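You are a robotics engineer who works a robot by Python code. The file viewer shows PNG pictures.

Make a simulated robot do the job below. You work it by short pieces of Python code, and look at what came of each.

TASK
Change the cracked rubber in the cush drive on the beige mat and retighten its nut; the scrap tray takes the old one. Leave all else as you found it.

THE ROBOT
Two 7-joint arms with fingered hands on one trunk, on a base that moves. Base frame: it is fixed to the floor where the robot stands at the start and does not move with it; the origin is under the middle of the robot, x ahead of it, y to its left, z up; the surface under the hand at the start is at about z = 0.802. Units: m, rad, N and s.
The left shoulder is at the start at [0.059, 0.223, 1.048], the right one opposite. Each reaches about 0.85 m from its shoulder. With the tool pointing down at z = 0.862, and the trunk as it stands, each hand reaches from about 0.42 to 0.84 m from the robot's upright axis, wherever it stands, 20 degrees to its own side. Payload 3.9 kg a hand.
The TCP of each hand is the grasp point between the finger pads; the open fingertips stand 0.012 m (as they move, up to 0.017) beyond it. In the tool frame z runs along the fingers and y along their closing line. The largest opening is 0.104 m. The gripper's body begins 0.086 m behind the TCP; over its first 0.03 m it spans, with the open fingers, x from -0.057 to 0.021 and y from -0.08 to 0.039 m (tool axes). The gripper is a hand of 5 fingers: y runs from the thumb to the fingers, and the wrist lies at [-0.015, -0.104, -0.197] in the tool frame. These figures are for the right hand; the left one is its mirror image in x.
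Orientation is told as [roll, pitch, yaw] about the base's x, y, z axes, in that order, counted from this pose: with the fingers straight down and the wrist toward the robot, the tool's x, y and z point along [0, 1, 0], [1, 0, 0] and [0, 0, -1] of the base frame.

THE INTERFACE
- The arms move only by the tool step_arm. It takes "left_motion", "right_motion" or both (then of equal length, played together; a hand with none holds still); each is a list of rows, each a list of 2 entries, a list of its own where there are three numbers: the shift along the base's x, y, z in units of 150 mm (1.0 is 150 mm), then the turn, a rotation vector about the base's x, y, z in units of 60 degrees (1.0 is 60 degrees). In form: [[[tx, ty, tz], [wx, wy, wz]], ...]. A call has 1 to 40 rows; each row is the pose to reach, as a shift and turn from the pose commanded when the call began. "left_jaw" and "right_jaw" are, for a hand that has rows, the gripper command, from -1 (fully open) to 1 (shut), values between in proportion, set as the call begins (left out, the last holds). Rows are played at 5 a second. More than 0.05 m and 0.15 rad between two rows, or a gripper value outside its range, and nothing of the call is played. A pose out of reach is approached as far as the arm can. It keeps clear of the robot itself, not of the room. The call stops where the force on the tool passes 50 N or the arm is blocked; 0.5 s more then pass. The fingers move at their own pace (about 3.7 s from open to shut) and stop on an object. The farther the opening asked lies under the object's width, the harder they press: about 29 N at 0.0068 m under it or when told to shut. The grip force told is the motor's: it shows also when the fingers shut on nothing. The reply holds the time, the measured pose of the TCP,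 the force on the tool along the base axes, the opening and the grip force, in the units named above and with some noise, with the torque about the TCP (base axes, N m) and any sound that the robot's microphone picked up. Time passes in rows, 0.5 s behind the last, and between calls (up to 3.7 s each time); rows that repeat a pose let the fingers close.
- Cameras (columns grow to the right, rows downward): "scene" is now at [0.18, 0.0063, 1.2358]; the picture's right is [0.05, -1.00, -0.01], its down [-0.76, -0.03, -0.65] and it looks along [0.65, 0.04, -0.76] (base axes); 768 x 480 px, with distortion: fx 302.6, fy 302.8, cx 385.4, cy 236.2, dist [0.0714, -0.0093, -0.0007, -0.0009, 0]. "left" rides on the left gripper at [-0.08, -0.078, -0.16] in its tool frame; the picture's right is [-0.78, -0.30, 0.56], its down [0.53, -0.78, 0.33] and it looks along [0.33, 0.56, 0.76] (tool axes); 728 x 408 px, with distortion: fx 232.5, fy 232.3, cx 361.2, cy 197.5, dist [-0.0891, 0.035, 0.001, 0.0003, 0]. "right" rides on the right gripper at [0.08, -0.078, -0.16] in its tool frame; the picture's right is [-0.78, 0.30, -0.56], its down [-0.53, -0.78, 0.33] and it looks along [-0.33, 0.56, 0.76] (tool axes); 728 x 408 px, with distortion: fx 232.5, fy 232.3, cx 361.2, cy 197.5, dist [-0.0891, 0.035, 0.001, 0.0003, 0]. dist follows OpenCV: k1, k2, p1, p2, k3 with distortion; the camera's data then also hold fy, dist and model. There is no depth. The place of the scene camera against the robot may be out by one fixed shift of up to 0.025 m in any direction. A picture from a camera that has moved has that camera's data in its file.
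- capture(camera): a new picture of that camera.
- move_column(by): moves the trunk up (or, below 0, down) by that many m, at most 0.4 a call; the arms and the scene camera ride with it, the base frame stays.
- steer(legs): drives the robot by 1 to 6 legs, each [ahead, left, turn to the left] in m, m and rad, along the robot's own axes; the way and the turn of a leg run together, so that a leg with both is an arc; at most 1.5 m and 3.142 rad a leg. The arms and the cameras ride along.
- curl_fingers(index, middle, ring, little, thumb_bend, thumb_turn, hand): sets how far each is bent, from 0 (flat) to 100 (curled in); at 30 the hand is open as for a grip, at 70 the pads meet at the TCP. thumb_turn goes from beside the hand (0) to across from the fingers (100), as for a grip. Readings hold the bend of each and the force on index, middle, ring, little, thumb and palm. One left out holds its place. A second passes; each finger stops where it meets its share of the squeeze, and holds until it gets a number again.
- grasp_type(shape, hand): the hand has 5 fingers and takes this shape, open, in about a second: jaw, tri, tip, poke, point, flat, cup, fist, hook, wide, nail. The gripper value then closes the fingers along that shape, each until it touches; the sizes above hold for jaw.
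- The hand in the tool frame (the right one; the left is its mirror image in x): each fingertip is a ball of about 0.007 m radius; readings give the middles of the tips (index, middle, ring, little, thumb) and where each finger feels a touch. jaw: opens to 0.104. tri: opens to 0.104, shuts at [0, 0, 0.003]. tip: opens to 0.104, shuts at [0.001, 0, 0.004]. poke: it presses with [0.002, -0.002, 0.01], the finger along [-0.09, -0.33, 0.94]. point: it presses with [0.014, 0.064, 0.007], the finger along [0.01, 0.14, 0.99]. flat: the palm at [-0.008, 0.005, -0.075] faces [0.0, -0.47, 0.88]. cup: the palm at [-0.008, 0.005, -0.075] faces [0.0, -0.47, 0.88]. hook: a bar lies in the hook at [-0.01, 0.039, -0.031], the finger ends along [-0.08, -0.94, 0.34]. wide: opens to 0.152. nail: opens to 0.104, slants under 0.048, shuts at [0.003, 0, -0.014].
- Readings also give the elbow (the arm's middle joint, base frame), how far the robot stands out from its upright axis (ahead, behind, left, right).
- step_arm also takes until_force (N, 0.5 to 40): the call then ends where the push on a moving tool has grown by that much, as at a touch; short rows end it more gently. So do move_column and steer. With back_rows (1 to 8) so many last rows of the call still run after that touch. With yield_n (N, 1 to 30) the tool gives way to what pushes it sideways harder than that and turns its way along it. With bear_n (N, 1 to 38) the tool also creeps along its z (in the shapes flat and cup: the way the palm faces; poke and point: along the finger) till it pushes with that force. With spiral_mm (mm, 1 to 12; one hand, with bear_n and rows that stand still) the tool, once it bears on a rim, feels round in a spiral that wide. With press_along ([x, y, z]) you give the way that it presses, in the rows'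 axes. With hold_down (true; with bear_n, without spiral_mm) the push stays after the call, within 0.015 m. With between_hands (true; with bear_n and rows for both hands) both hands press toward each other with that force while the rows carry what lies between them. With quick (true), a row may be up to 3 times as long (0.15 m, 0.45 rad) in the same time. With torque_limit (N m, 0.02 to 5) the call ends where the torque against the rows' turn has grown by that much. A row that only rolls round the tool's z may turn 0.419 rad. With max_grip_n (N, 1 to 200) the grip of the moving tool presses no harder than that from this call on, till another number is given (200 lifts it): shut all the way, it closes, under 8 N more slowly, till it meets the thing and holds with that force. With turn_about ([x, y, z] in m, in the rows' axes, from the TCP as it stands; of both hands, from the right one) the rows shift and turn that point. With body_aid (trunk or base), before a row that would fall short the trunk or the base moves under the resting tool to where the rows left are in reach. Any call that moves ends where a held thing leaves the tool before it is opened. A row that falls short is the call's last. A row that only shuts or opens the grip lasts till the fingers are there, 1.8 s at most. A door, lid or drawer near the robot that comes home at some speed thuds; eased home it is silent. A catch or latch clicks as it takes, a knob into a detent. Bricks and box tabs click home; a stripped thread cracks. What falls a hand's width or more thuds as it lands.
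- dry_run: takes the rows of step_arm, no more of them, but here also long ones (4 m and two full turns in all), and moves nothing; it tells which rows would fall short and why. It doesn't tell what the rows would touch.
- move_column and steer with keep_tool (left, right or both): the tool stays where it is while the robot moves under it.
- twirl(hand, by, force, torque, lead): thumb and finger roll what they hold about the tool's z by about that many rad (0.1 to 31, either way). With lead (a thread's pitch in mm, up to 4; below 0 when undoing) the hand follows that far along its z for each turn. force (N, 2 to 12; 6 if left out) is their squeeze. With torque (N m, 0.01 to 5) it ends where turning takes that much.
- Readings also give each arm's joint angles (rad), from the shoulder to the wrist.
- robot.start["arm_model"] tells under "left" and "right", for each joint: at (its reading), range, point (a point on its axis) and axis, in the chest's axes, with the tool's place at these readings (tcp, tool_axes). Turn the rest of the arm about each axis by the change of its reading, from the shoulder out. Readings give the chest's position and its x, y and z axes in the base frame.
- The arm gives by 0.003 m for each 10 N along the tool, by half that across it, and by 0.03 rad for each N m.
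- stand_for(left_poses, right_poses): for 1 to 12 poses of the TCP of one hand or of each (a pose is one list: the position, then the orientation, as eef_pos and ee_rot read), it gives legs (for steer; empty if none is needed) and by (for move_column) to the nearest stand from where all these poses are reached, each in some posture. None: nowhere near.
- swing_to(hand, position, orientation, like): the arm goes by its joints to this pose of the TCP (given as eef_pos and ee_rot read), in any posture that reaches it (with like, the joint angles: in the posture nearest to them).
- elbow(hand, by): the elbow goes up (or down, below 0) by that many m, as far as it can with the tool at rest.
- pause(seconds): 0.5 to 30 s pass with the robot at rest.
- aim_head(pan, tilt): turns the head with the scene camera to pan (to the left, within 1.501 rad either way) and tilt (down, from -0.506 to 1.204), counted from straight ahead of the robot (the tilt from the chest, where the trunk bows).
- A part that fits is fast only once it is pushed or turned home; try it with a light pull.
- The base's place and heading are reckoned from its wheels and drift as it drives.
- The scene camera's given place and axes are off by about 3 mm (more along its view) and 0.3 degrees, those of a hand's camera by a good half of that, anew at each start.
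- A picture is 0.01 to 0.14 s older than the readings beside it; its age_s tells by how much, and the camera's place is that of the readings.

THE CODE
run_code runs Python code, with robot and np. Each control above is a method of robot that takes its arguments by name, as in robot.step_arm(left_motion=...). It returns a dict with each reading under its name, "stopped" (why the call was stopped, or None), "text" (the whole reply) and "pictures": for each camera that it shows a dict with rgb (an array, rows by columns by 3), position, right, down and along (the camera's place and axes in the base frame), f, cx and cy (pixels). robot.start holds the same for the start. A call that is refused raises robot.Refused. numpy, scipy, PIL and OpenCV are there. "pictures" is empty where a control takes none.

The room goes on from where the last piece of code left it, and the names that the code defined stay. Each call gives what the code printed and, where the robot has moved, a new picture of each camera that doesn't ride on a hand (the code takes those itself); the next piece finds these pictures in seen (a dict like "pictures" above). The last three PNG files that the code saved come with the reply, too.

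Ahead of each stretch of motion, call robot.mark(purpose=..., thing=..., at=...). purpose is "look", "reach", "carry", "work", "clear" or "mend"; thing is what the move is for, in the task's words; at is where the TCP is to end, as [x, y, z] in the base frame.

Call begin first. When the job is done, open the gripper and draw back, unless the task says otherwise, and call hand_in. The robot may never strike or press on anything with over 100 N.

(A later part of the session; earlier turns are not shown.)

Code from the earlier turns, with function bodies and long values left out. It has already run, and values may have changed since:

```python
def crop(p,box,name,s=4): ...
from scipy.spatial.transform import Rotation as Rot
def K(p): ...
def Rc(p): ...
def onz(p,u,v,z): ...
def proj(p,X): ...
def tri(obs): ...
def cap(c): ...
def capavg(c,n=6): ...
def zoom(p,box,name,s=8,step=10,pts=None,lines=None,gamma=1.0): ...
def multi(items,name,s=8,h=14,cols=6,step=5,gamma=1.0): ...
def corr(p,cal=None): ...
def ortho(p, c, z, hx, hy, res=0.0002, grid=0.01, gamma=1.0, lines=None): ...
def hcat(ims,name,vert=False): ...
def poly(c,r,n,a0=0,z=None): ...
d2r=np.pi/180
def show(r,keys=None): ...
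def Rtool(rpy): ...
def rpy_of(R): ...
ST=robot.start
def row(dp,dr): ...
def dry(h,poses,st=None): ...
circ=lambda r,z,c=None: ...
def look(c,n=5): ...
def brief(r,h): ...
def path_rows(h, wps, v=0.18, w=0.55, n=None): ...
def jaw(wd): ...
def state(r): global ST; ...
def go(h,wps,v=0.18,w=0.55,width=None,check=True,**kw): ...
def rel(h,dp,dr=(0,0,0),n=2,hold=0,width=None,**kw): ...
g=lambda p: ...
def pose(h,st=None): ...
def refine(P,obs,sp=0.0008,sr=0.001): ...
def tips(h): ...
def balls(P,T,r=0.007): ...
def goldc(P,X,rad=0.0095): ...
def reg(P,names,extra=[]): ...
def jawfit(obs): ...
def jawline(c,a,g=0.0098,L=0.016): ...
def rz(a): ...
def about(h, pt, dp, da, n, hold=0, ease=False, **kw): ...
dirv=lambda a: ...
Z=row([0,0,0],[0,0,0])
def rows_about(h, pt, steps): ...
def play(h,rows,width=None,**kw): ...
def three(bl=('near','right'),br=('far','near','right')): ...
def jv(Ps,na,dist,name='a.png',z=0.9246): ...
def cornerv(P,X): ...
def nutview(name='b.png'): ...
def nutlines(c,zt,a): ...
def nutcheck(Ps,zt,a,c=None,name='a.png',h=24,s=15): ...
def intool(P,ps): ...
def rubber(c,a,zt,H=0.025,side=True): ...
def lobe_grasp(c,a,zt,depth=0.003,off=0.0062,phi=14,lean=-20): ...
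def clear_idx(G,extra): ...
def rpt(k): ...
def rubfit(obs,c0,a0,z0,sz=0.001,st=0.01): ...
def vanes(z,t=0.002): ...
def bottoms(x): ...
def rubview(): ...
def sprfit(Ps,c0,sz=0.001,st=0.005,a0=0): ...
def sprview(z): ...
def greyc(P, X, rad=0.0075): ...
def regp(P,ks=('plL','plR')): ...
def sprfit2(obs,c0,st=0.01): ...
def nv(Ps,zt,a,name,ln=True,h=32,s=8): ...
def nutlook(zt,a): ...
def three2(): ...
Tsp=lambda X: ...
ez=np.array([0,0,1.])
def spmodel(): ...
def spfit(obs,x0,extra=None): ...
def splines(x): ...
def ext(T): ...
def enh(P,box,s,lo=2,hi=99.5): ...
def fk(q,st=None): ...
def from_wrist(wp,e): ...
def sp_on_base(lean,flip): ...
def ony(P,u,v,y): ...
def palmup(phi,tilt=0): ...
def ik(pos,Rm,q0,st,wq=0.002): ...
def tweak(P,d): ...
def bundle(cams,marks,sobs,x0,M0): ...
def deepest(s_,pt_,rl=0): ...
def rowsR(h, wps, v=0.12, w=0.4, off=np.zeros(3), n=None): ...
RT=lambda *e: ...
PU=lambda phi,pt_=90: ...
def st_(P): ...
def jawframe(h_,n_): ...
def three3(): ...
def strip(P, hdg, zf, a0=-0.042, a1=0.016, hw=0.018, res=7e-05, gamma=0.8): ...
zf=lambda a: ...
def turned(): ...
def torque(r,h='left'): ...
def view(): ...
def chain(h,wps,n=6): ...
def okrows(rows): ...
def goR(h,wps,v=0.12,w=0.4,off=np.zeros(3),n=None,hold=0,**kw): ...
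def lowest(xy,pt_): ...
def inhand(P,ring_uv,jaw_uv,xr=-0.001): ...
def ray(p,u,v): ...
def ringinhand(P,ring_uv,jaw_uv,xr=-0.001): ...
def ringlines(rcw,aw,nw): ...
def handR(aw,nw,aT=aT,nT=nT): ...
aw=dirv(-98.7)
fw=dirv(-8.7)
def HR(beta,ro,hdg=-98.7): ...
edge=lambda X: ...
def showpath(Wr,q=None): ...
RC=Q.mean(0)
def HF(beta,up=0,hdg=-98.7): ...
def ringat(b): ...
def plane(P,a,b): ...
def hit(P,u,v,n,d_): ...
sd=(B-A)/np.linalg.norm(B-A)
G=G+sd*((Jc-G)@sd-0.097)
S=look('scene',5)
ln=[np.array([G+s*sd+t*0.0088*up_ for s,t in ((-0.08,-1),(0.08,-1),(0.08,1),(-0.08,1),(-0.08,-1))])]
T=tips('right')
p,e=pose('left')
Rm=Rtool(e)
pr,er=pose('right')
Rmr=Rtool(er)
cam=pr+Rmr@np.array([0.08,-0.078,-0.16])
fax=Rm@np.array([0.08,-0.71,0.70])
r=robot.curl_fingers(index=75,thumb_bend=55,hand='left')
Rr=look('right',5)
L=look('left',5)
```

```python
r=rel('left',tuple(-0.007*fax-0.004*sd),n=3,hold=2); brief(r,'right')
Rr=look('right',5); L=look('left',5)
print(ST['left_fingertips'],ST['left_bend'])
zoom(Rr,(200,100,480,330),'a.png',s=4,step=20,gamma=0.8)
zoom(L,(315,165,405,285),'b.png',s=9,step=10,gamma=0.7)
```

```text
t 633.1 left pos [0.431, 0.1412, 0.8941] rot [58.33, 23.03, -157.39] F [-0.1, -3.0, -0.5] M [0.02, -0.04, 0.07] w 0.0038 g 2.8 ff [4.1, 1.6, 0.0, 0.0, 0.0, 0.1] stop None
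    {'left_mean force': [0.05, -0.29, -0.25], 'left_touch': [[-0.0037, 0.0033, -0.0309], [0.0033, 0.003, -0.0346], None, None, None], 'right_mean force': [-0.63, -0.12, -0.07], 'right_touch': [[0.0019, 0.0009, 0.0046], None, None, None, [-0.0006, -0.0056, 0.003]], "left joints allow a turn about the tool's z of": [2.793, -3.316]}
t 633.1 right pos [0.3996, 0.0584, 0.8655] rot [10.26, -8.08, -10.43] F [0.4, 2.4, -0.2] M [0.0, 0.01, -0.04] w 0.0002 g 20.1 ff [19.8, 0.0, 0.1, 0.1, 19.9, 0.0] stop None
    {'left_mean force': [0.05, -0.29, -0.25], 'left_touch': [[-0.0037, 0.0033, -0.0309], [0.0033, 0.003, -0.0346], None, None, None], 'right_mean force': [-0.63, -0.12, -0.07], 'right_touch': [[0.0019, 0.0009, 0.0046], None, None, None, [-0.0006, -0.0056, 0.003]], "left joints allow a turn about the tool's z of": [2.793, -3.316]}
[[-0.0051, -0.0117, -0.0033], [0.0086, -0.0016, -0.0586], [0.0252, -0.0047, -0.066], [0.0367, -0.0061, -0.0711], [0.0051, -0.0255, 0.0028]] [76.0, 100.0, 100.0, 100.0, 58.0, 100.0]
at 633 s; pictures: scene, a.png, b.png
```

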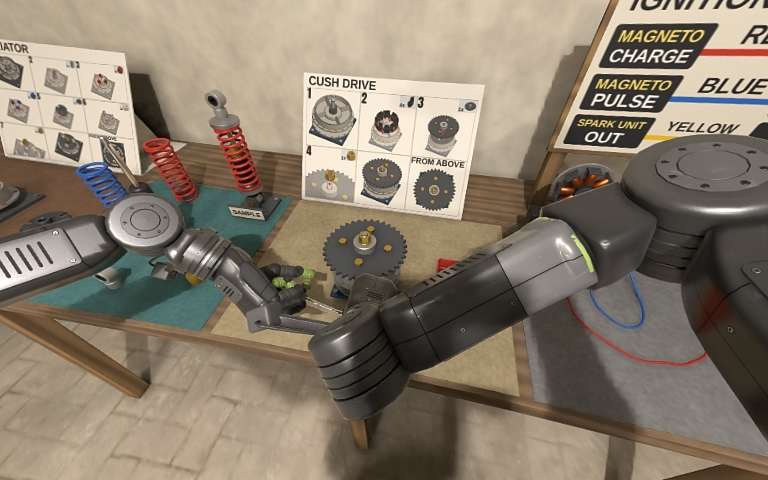

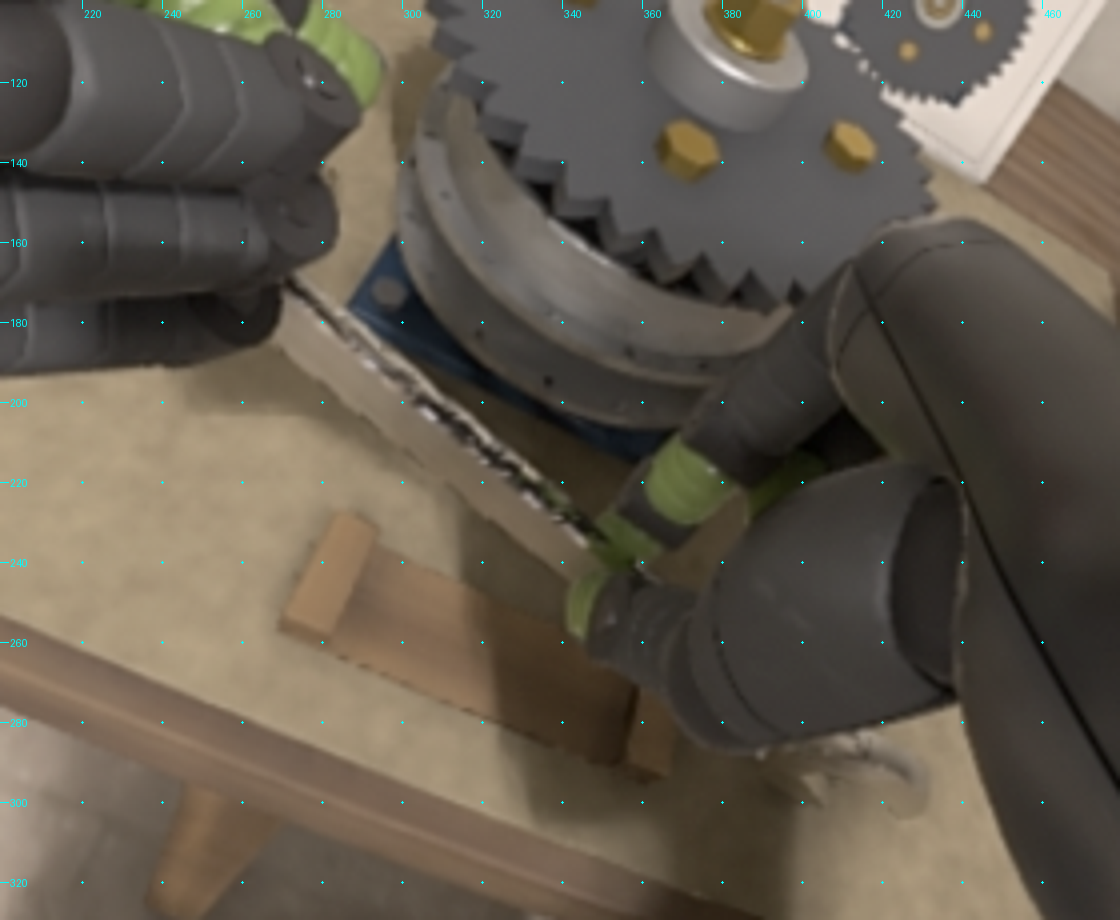

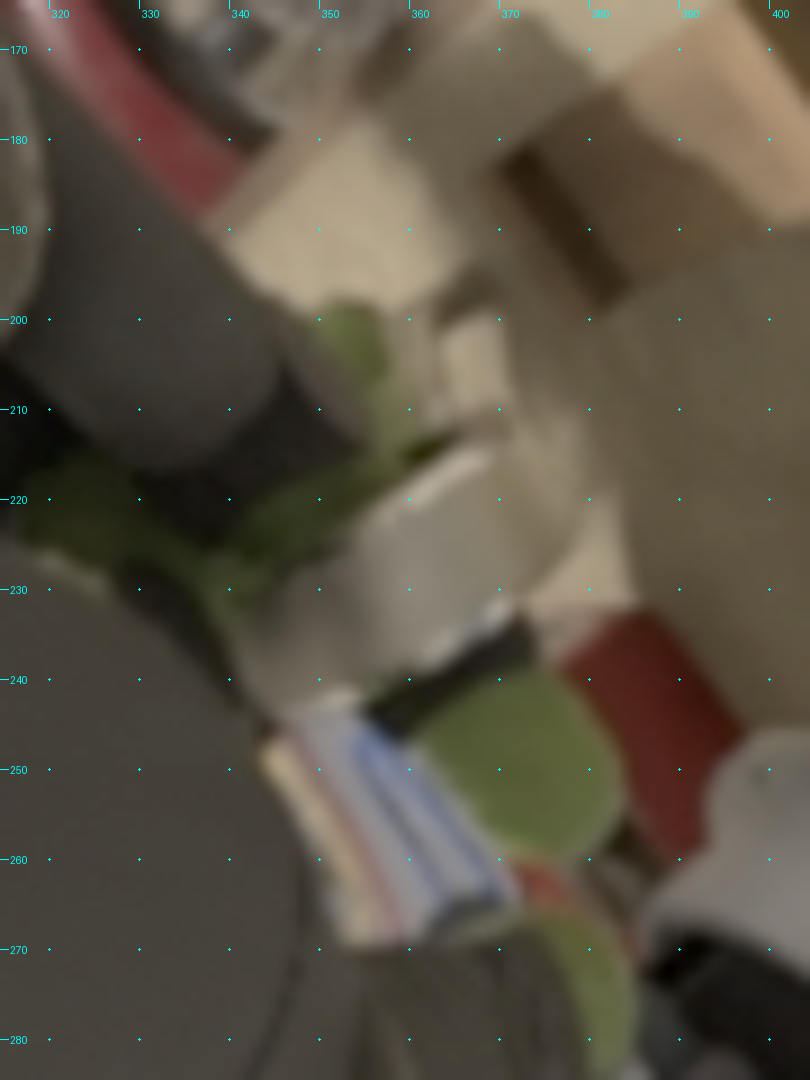

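```python
p,e=pose('left'); Rm=Rtool(e); fax=Rm@np.array([0.05,-0.76,0.65])
r=rel('left',tuple(-0.014*fax+0.0015*sd),n=4,hold=2); brief(r,'right')
Rr=look('right',5); L=look('left',5)
print(ST['left_fingertips'],ST['left_bend'])
zoom(Rr,(200,100,480,330),'a.png',s=4,step=20,gamma=0.8)
zoom(L,(315,165,405,285),'b.png',s=9,step=10,gamma=0.7)
```

```text
t 634.9 left pos [0.4183, 0.1442, 0.8934] rot [58.33, 23.09, -157.39] F [0.2, 2.7, 0.8] M [-0.01, 0.03, -0.03] w 0.0073 g 2.2 ff [3.5, 0.0, 0.0, 0.1, 0.0, 0.0] stop None
    {'left_mean force': [-0.2, -0.24, -0.53], 'left_touch': [[-0.0026, 0.0078, -0.0098], None, None, None, None], 'right_mean force': [0.26, 0.27, 0.13], 'right_touch': [[0.0019, 0.0011, 0.0045], None, None, None, [-0.0011, -0.0048, 0.003]], "left joints allow a turn about the tool's z of": [1.92, -3.316]}
t 634.9 right pos [0.3988, 0.0576, 0.8646] rot [10.08, -7.91, -10.37] F [-0.2, -2.6, -0.3] M [-0.04, 0.01, 0.01] w 0.0002 g 19.7 ff [19.7, 0.1, 0.0, 0.1, 19.9, 0.0] stop None
    {'left_mean force': [-0.2, -0.24, -0.53], 'left_touch': [[-0.0026, 0.0078, -0.0098], None, None, None, None], 'right_mean force': [0.26, 0.27, 0.13], 'right_touch': [[0.0019, 0.0011, 0.0045], None, None, None, [-0.0011, -0.0048, 0.003]], "left joints allow a turn about the tool's z of": [1.92, -3.316]}
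[[-0.0048, -0.0072, -0.0027], [0.0086, -0.0016, -0.0586], [0.0252, -0.0047, -0.066], [0.0367, -0.0061, -0.0711], [0.0051, -0.0255, 0.0028]] [75.0, 100.0, 100.0, 100.0, 58.0, 100.0]
at 635 s; pictures: scene, a.png, b.png
```

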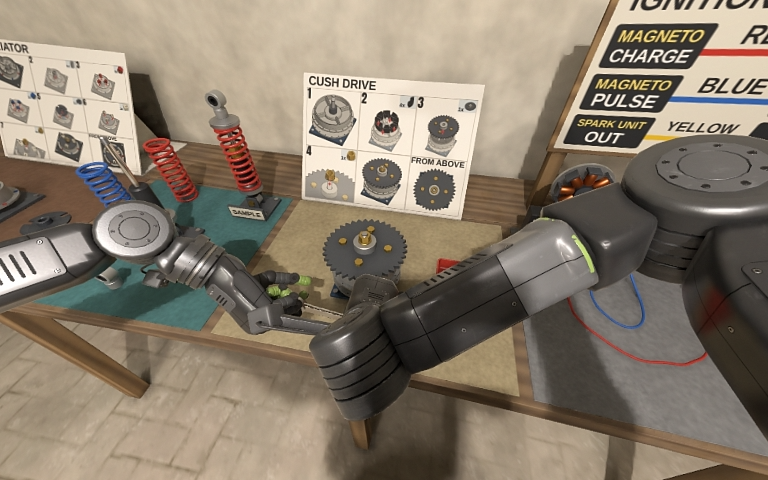

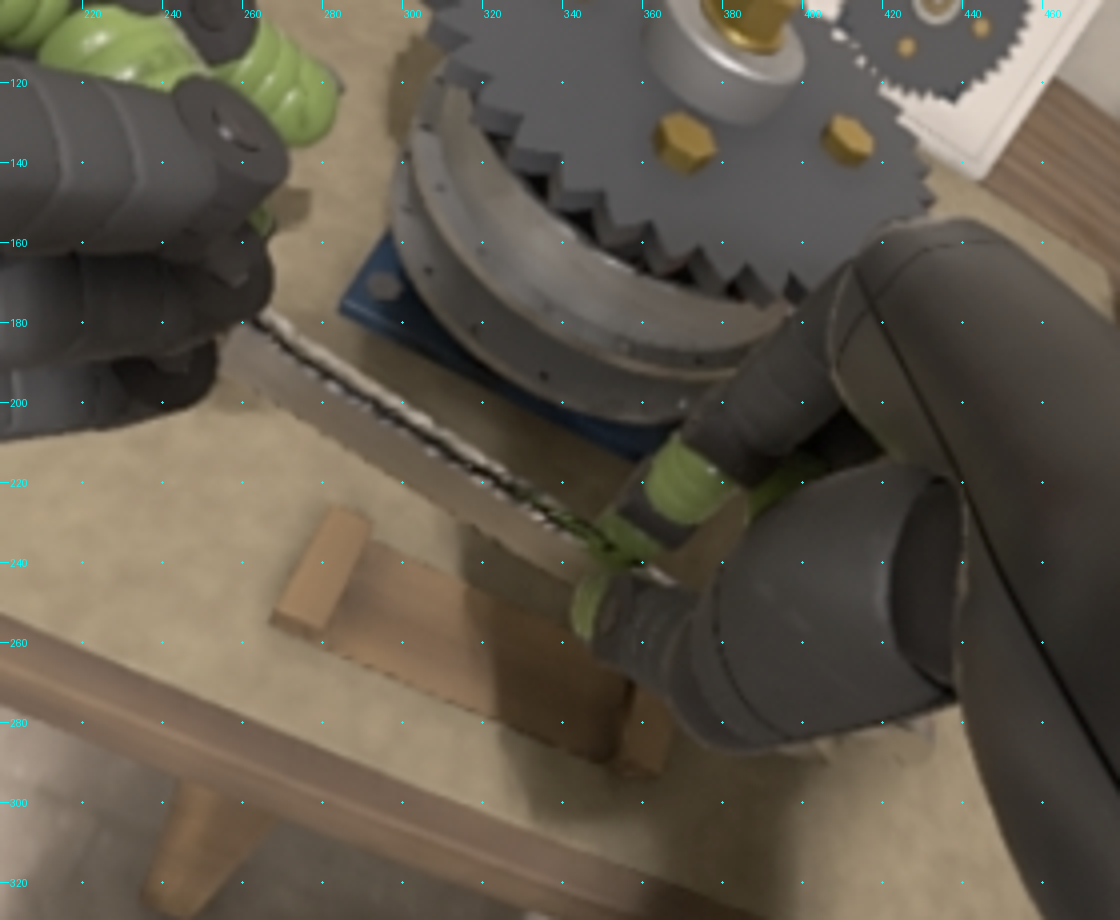

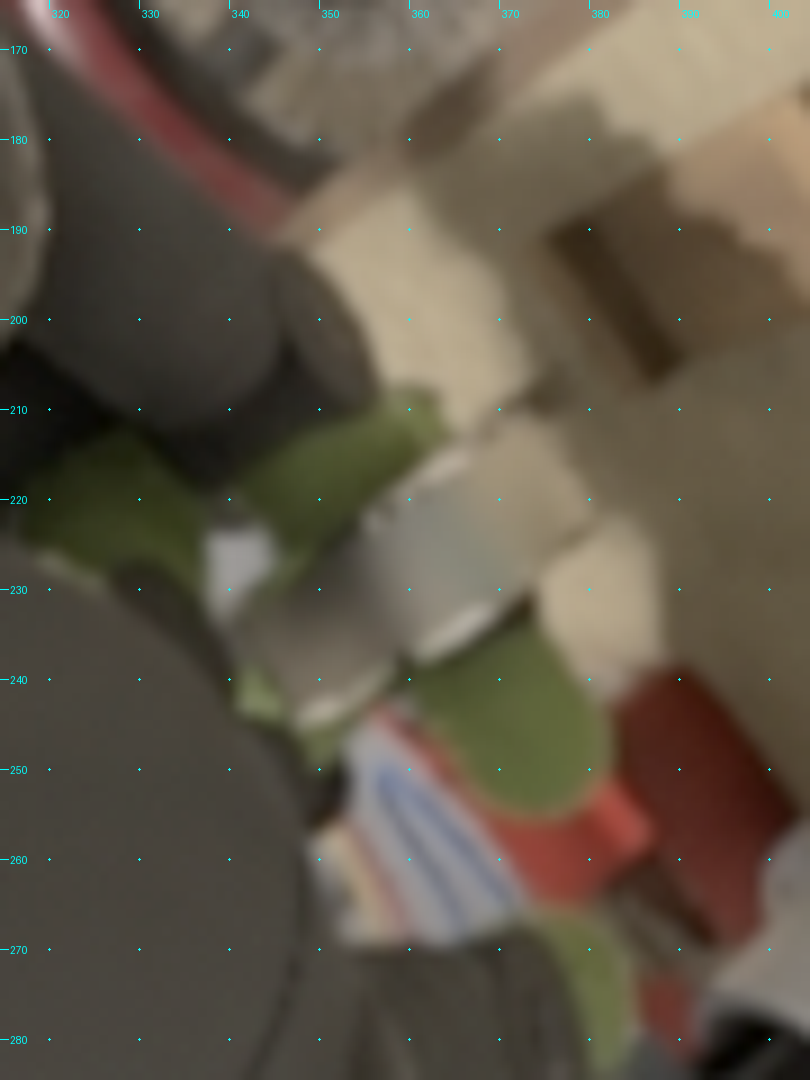

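```python
p,e=pose('left'); Rm=Rtool(e); fax=Rm@np.array([0.05,-0.69,0.72]); print(fax)
rows=[row(-0.0018*sd-s*fax,Z if np.ndim(Z)==1 else np.zeros(3)) for s in (0.0,0.003,0.007,0.011,0.014,0.014)]
r=play('left',rows); brief(r,'right')
Rr=look('right',5); L=look('left',5)
print(ST['left_fingertips'],ST['left_bend'])
zoom(Rr,(200,100,480,330),'a.png',s=4,step=20,gamma=0.8)
zoom(L,(315,165,425,295),'b.png',s=8,step=10,gamma=0.7)
```

```text
[ 0.9530691  -0.29532034 -0.03801563]
t 637.4 left pos [0.4055, 0.1475, 0.8941] rot [58.33, 23.09, -157.39] F [-0.6, 0.4, 0.3] M [0.03, -0.02, -0.01] w 0.0087 g 0.5 ff [0.9, 0.1, 0.0, 0.1, 0.1, 0.0] stop None
    {'left_touch': [[-0.0071, -0.0012, -0.0005], None, None, None, None], 'right_touch': [[0.0008, 0.0009, 0.0048], None, None, None, [0.0004, -0.005, 0.0025]], "left joints allow a turn about the tool's z of": [1.745, -3.316]}
t 637.4 right pos [0.3992, 0.0585, 0.8653] rot [10.2, -7.91, -10.37] F [0.6, -1.1, 0.1] M [0.0, -0.03, 0.02] w 0.0002 g 20.3 ff [19.8, 0.0, 0.0, 0.0, 20.2, 0.0] stop None
    {'left_touch': [[-0.0071, -0.0012, -0.0005], None, None, None, None], 'right_touch': [[0.0008, 0.0009, 0.0048], None, None, None, [0.0004, -0.005, 0.0025]], "left joints allow a turn about the tool's z of": [1.745, -3.316]}
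[[-0.0054, -0.0058, -0.0038], [0.0086, -0.0016, -0.0586], [0.0252, -0.0047, -0.066], [0.0367, -0.0061, -0.0711], [0.0049, -0.0267, 0.0025]] [76.0, 100.0, 100.0, 100.0, 58.0, 100.0]
at 637 s; pictures: scene, a.png, b.png
```

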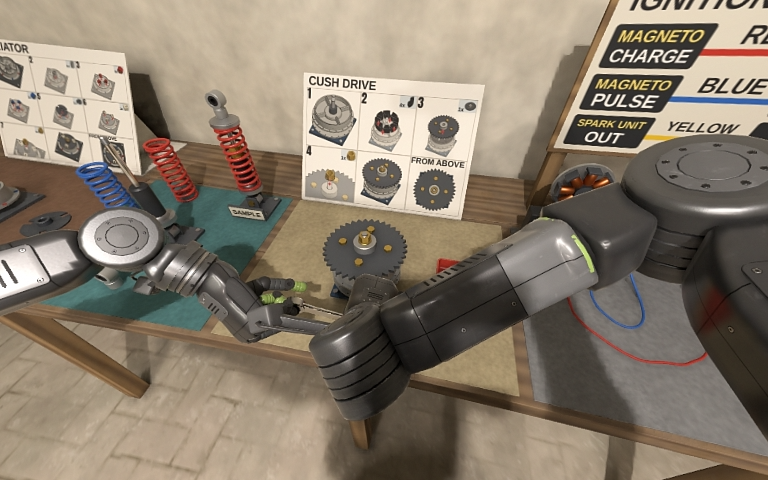

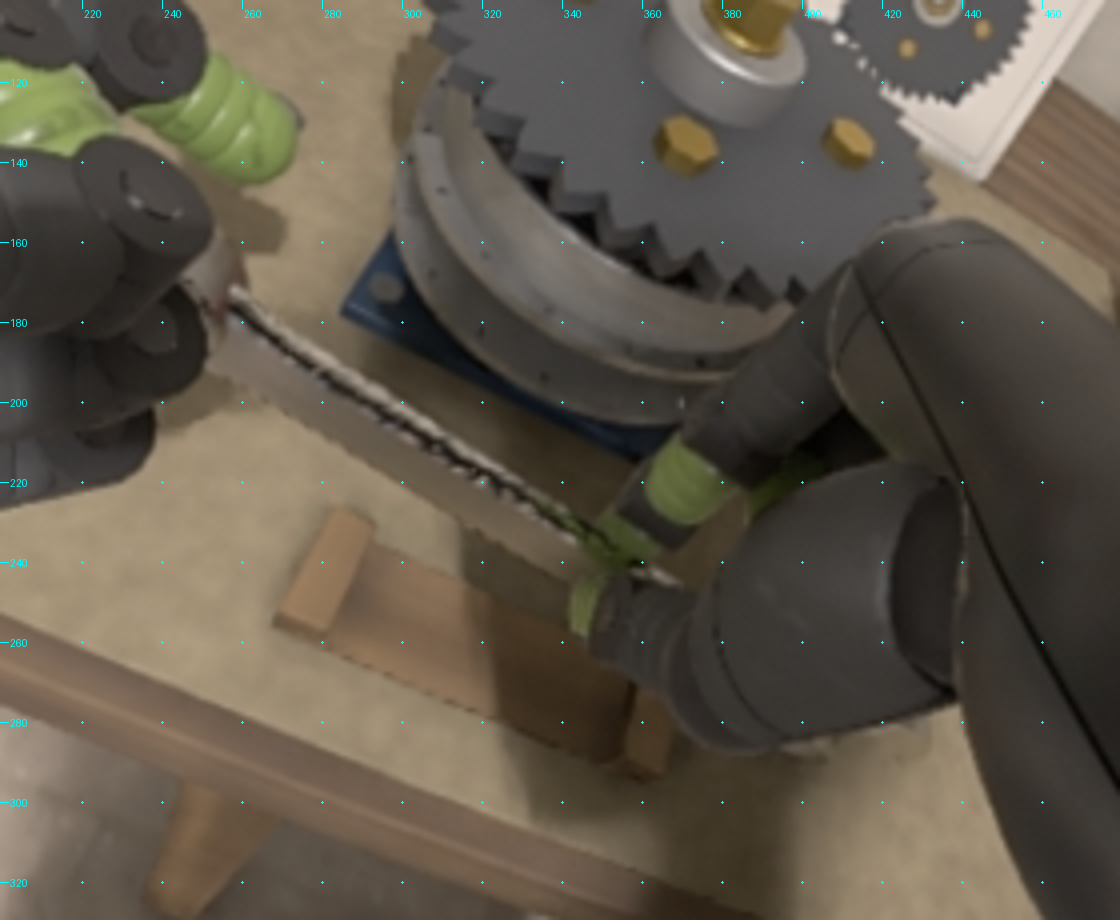

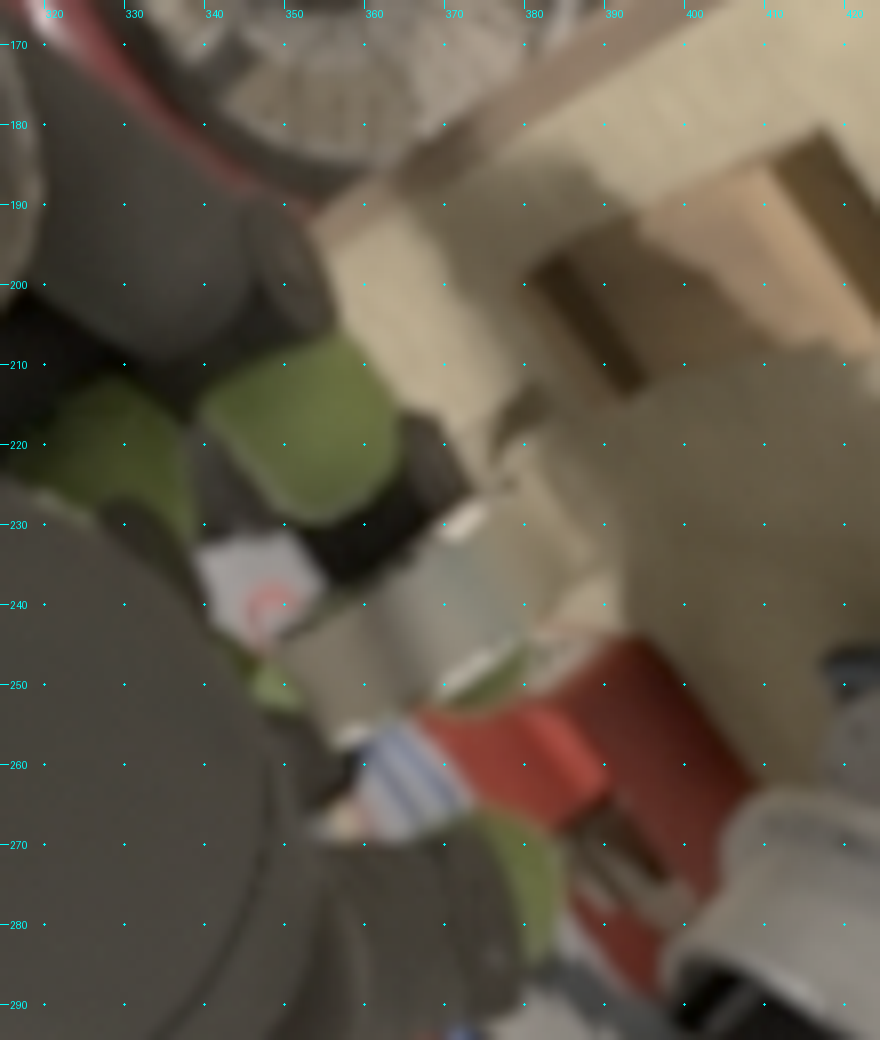

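```python
r=robot.curl_fingers(thumb_bend=28,hand='left'); state(r); print(ST['left_fingertips'],ST['left_bend'])
rows=[row(-0.0012*sd-s*fax,np.zeros(3)) for s in (0.002,0.006,0.011,0.016,0.021,0.025)]
r=play('left',rows); brief(r,'right')
Rr=look('right',5); L=look('left',5)
print(ST['left_fingertips'],ST['left_bend'],tips('left'))
zoom(Rr,(160,80,480,330),'a.png',s=4,step=20,gamma=0.8)
zoom(L,(315,165,465,335),'b.png',s=6,step=10,gamma=0.7)
```

```text
[[-0.0054, -0.0059, -0.0049], [0.0086, -0.0016, -0.0586], [0.0252, -0.0047, -0.066], [0.0367, -0.0061, -0.0711], [0.0115, -0.0602, 0.0001]] [76.0, 100.0, 100.0, 100.0, 30.0, 100.0]
t 640.3 left pos [0.3802, 0.1564, 0.8965] rot [58.33, 23.09, -157.39] F [-0.4, -0.1, -0.1] M [0.02, 0.0, 0.02] w 0.0425 g 0.1 ff [0.0, 0.0, 0.0, 0.0, 0.0, 0.1] stop None
    {'right_touch': [[0.0008, 0.0016, 0.0038], None, None, None, [0.0005, -0.0056, 0.0021]], "left joints allow a turn about the tool's z of": [1.396, -3.142]}
t 640.3 right pos [0.3991, 0.0587, 0.8654] rot [10.2, -7.91, -10.37] F [-0.4, -0.1, 0.3] M [0.0, -0.01, 0.01] w 0.0002 g 20.4 ff [20.0, 0.0, 0.1, 0.0, 20.1, 0.0] stop None
    {'right_touch': [[0.0008, 0.0016, 0.0038], None, None, None, [0.0005, -0.0056, 0.0021]], "left joints allow a turn about the tool's z of": [1.396, -3.142]}
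[[-0.0062, -0.005, -0.0019], [0.0086, -0.0016, -0.0586], [0.0252, -0.0047, -0.066], [0.0367, -0.0061, -0.0711], [0.0122, -0.0587, -0.0003]] [75.0, 100.0, 100.0, 100.0, 30.0, 100.0] [[0.38380111 0.16259289 0.89522441]
 [0.35001179 0.19237598 0.93286401]
 [0.34705248 0.18852401 0.95064982]
 [0.34438121 0.18557237 0.96266531]
 [0.42827539 0.16917293 0.92991665]]
at 640 s; pictures: scene, a.png, b.png
```

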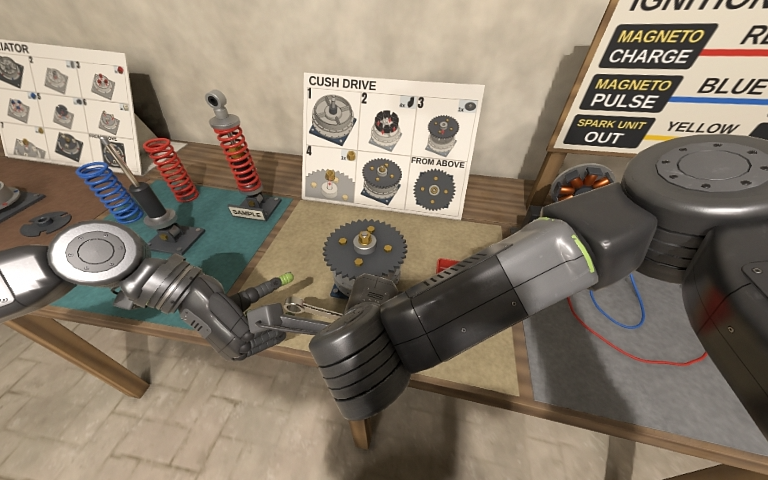

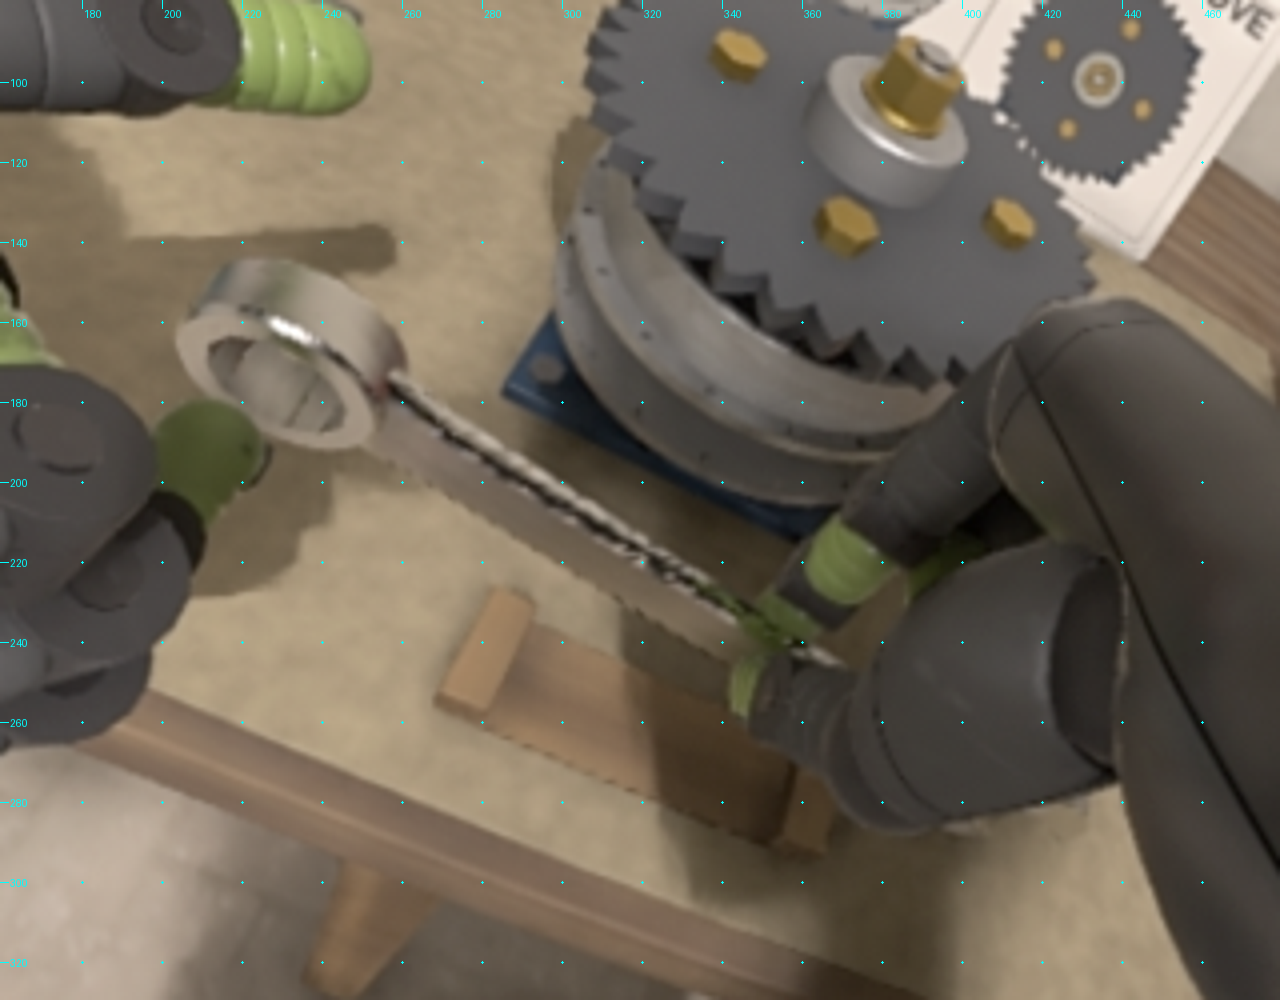

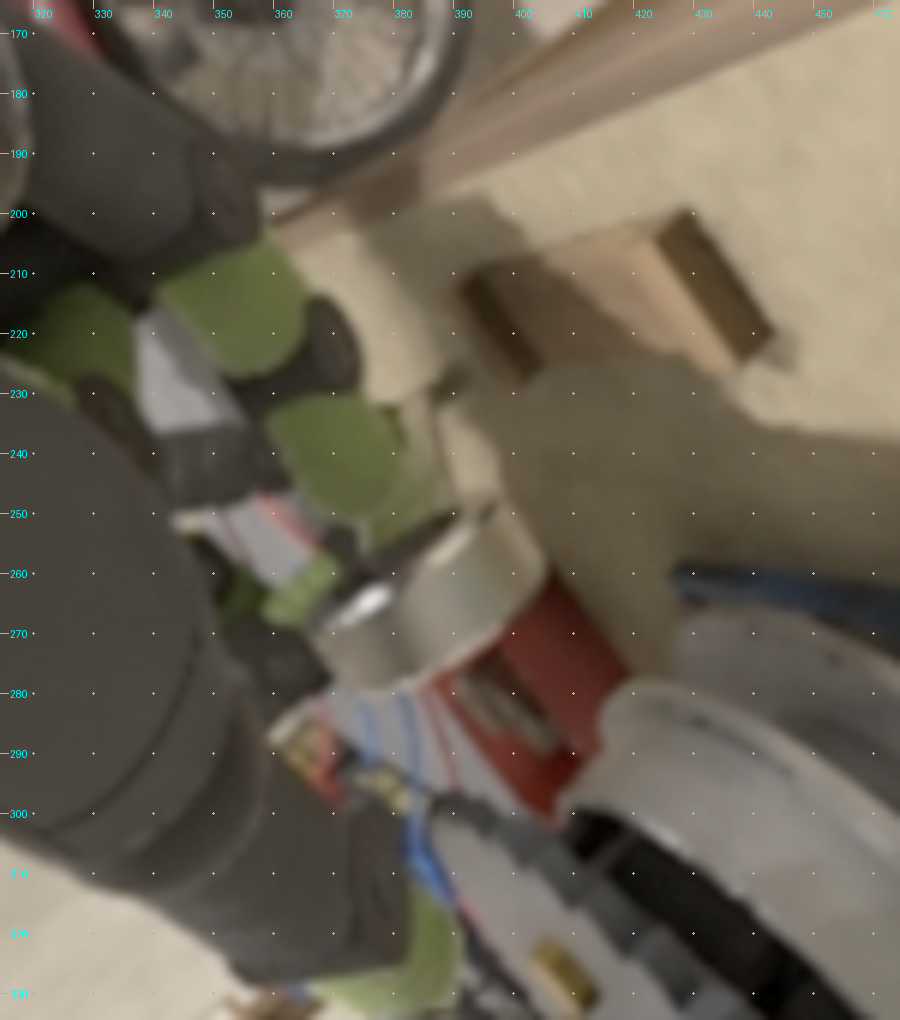

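```python
print(tri([(Rr,233,167.5),(L,386,265)]))
p,e=pose('left'); Rm=Rtool(e)
tgt=np.array([0.40,0.275,0.955])
robot.mark(purpose='clear',thing='spanner',at=tgt.tolist())
r=goR('left',[(p+[-0.002,0.04,0.012],Rm),(tgt,Rm)],0.10,0.4); brief(r,'right')
Rr=look('right',5); L=look('left',5); S=look('scene',5)
T=tips('right'); print(T[[0,4]])
zoom(Rr,(160,80,480,330),'a.png',s=4,step=20,gamma=0.8,pts=T[[0,4]])
zoom(L,(325,165,445,285),'b.png',s=8,step=10,gamma=0.7,pts=T[[0,4]])
```

```text
(array([0.40247999, 0.15922216, 0.89753557]), [array([ 0.9, -2.3]), array([-0.1, -2. ])])
t 642.2 left pos [0.401, 0.2745, 0.954] rot [58.33, 23.03, -157.51] F [-0.1, -0.8, -0.2] M [0.0, -0.01, -0.01] w 0.0426 g 0.1 ff [0.0, 0.0, 0.0, 0.1, 0.1, 0.0] stop None
    {'right_touch': [[0.0021, 0.0013, 0.0043], None, None, None, [0.001, -0.0046, 0.0022]], "left joints allow a turn about the tool's z of": [0.175, -0.698]}
t 642.2 right pos [0.3992, 0.0587, 0.8654] rot [10.2, -7.91, -10.37] F [-0.3, 0.7, 0.8] M [-0.01, 0.0, -0.02] w 0.0002 g 20.3 ff [19.4, 0.0, 0.0, 0.1, 19.5, 0.0] stop None
    {'right_touch': [[0.0021, 0.0013, 0.0043], None, None, None, [0.001, -0.0046, 0.0022]], "left joints allow a turn about the tool's z of": [0.175, -0.698]}
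[[0.40537054 0.06042123 0.86171917]
 [0.38948369 0.0614577  0.86072735]]
at 642 s; pictures: scene, a.png, b.png
```

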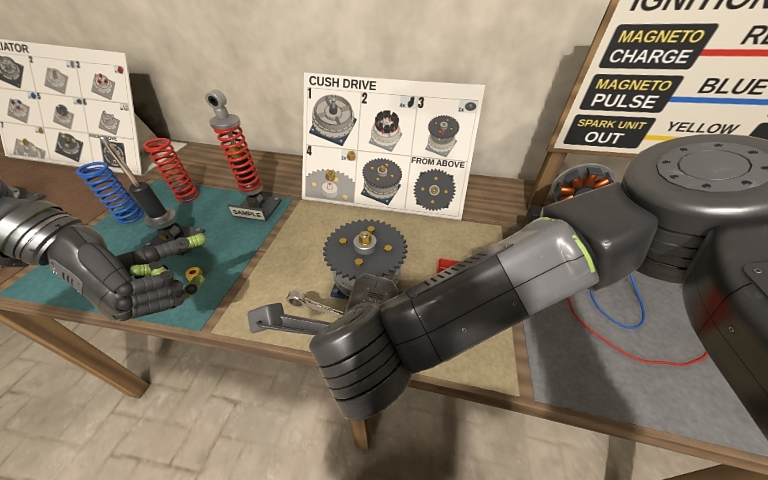

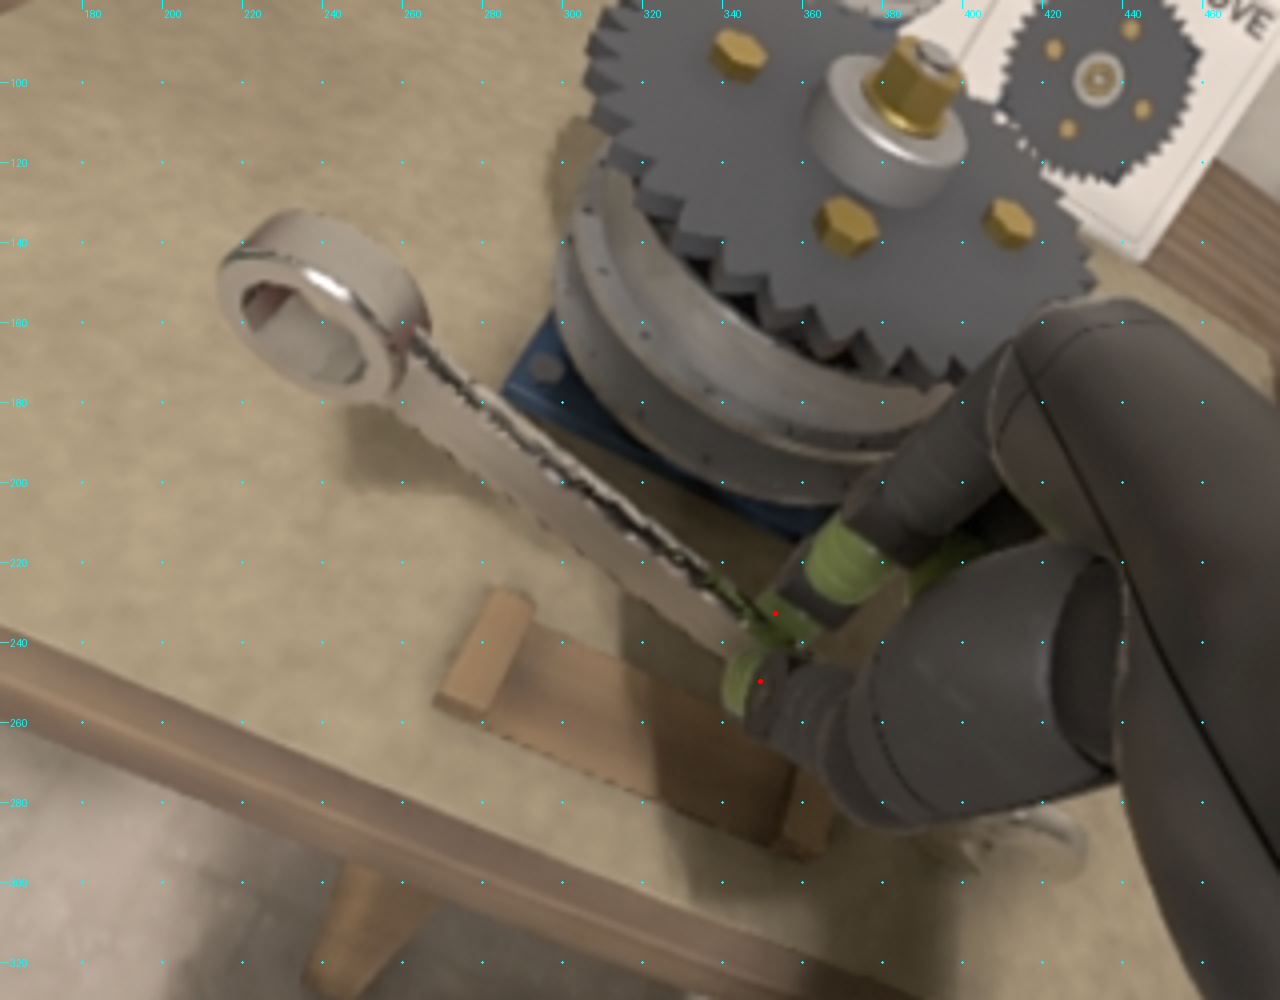

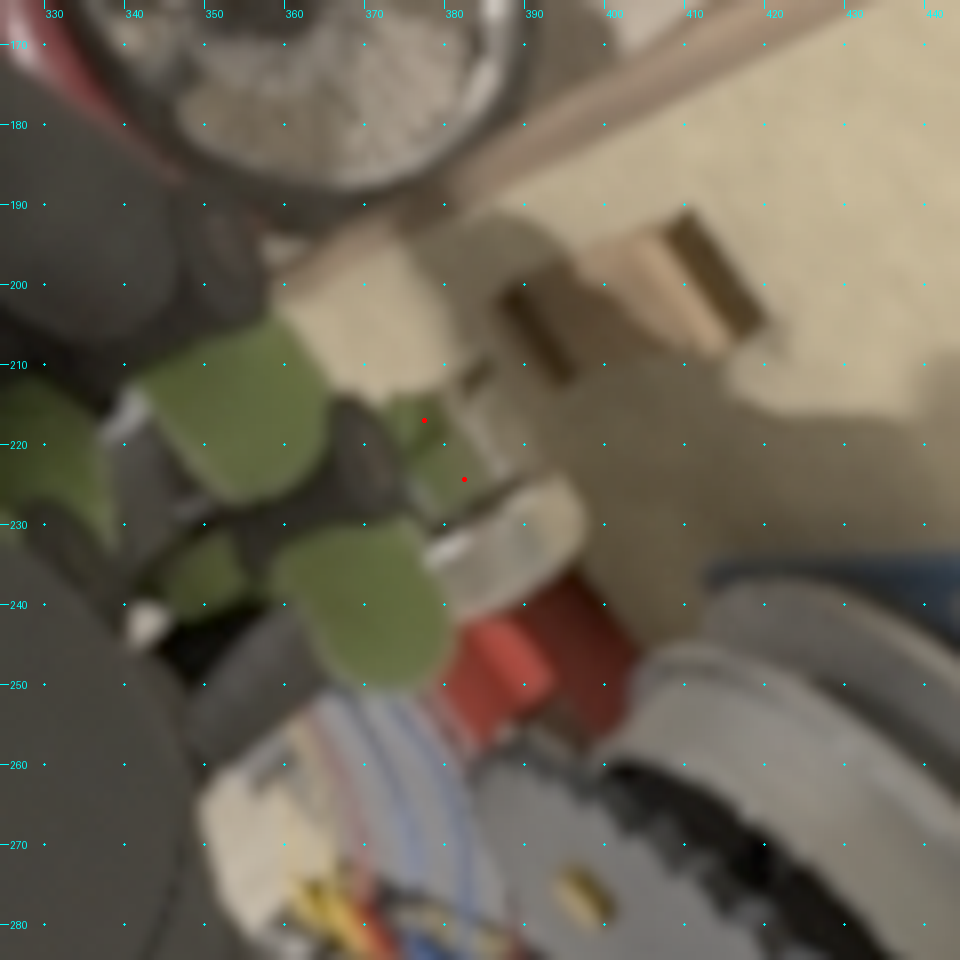

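```python
Rg=tri([(Rr,240.5,156),(L,385.5,234),(S,296,298.5)]); print(Rg); Rg=Rg[0]
T=tips('right'); Pm=T[[0,4]].mean(0); dd=Pm-Rg; print(Pm,np.linalg.norm(dd),np.arctan2(dd[1],dd[0])/d2r,np.arcsin(dd[2]/np.linalg.norm(dd))/d2r)
tp=np.array(ST['right_fingertips'])[[0,4]].mean(0); print(tp)
for pt_ in (-20,-25,-30,-35):
  for ro in (0,5):
    R_=RT(ro,pt_,-10); X=RC+0.006*fw; X[2]=0.822
    print(pt_,ro,(X+R_@np.array([-0.015,-0.104,-0.197])).round(3),robot.dry_run(right_motion=rowsR('right',[(X,R_)],0.03,0.2,off=tp))['text'][:260])
```

```text
(array([0.41213158, 0.15856462, 0.89937335]), [array([ 0.9, -2.8]), array([-0.1, -1.9]), array([ 0.3, -0.5])])
[0.39742712 0.06093946 0.86122326] 0.10584101628361689 -98.56559550059758 -21.12765806840872
[ 0.0019  -0.0025   0.00345]
-20 0 [0.236 0.081 0.972] every row is in reach
right fingertips at the last pose, as now bent (base frame): [[0.409, 0.065, 0.825], [0.38, 0.06, 0.882], [0.372, 0.044, 0.886], [0.367, 0.033, 0.891], [0.395, 0.067, 0.821]]
-20 5 [0.234 0.064 0.97 ] every row is in reach
right fingertips at the last pose, as now bent (base frame): [[0.409, 0.065, 0.825], [0.379, 0.055, 0.881], [0.372, 0.039, 0.884], [0.367, 0.027, 0.887], [0.395, 0.067, 0.821]]
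-25 0 [0.224 0.083 0.957] every row is in reach
right fingertips at the last pose, as now bent (base frame): [[0.409, 0.065, 0.826], [0.375, 0.061, 0.88], [0.366, 0.045, 0.884], [0.361, 0.034, 0.888], [0.395, 0.067, 0.82]]
-25 5 [0.222 0.066 0.955] every row is in reach
right fingertips at the last pose, as now bent (base frame): [[0.409, 0.065, 0.825], [0.374, 0.056, 0.879], [0.366, 0.039, 0.881], [0.362, 0.028, 0.885], [0.395, 0.067, 0.82]]
-30 0 [0.213 0.085 0.941] every row is in reach
right fingertips at the last pose, as now bent (base frame): [[0.409, 0.065, 0.826], [0.37, 0.062, 0.877], [0.361, 0.046, 0.881], [0.356, 0.035, 0.885], [0.395, 0.067, 0.819]]
-30 5 [0.211 0.068 0.939] every row is in reach
right fingertips at the last pose, as now bent (base frame): [[0.409, 0.065, 0.826], [0.369, 0.057, 0.876], [0.362, 0.04, 0.879], [0.357, 0.029, 0.881], [0.395, 0.067, 0.819]]
-35 0 [0.204 0.086 0.924] every row is in reach
right fingertips at the last pose, as now bent (base frame): [[0.408, 0.065, 0.827], [0.365, 0.063, 0.874], [0.356, 0.047, 0.877], [0.351, 0.036, 0.881], [0.395, 0.067, 0.819]]
-35 5 [0.202 0.069 0.922] every row is in reach
right fingertips at the last pose, as now bent (base frame): [[0.408, 0.065, 0.827], [0.365, 0.057, 0.873], [0.357, 0.041, 0.875], [0.352, 0.029, 0.878], [0.396, 0.067, 0.819]]
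at 642 s; pictures: scene
```

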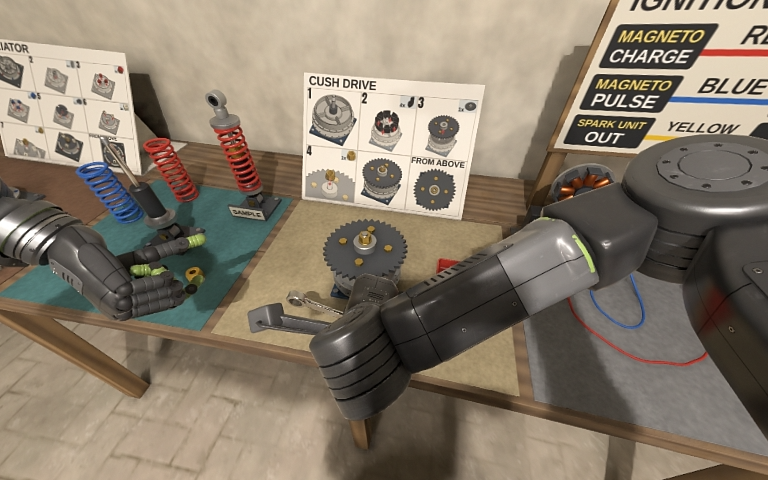

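```python
p,e=pose('right'); Rm=Rtool(e)
R_=Rot.from_rotvec(-aw*-22*d2r).as_matrix()@Rot.from_rotvec(fw*-14*d2r).as_matrix()@Rm
print('new dir',R_@Rm.T@dd/np.linalg.norm(dd),'y',R_[:,1],'z',R_[:,2])
X=RC+0.0055*fw+0.002*aw; X[2]=0.829
robot.mark(purpose='carry',thing='spanner',at=(X-0.007*ez-R_@tp).tolist())
assert R_[2,1]>0.4 and abs((R_@Rm.T@dd/np.linalg.norm(dd))[2])<0.2
r=goR('right',[(X,R_)],0.03,0.2,off=tp)
Rr=look('right',5); L=look('left',5); S=look('scene',5)
T=tips('right'); print(T[[0,4]],ST['right_joint angles'],ST['right_elbow'])
zoom(Rr,(160,100,480,350),'a.png',s=4,step=20,gamma=0.8,pts=T[[0,4]])
zoom(L,(360,165,450,245),'b.png',s=10,step=10,gamma=0.7,pts=T[[0,4]])
```

```text
new dir [-0.10213931 -0.98819022 -0.11422632] y [ 0.85619999 -0.12569377  0.50112139] z [ 0.48424746 -0.14282757 -0.86319446]
t 645.2 right pos [0.4014, 0.0631, 0.8352] rot [-4.41, -30.31, -8.31] F [-0.6, -0.3, 0.3] M [-0.03, 0.03, 0.0] w 0.0002 g 19.9 ff [19.0, 0.0, 0.0, 0.0, 19.7, 0.1] stop None
    {'right_touch': [[0.0022, 0.0028, 0.0045], None, None, None, [0.0006, -0.0044, 0.0033]], "right joints allow a turn about the tool's z of": [0.698, -2.094]}
[[0.4073751  0.06232919 0.83345857]
 [0.39370432 0.06462058 0.82823563]] [1.628, -0.204, -2.103, 1.927, -2.562, 2.018, -0.789] [0.3536, -0.1391, 1.0986]
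at 645 s; pictures: scene, a.png, b.png
```

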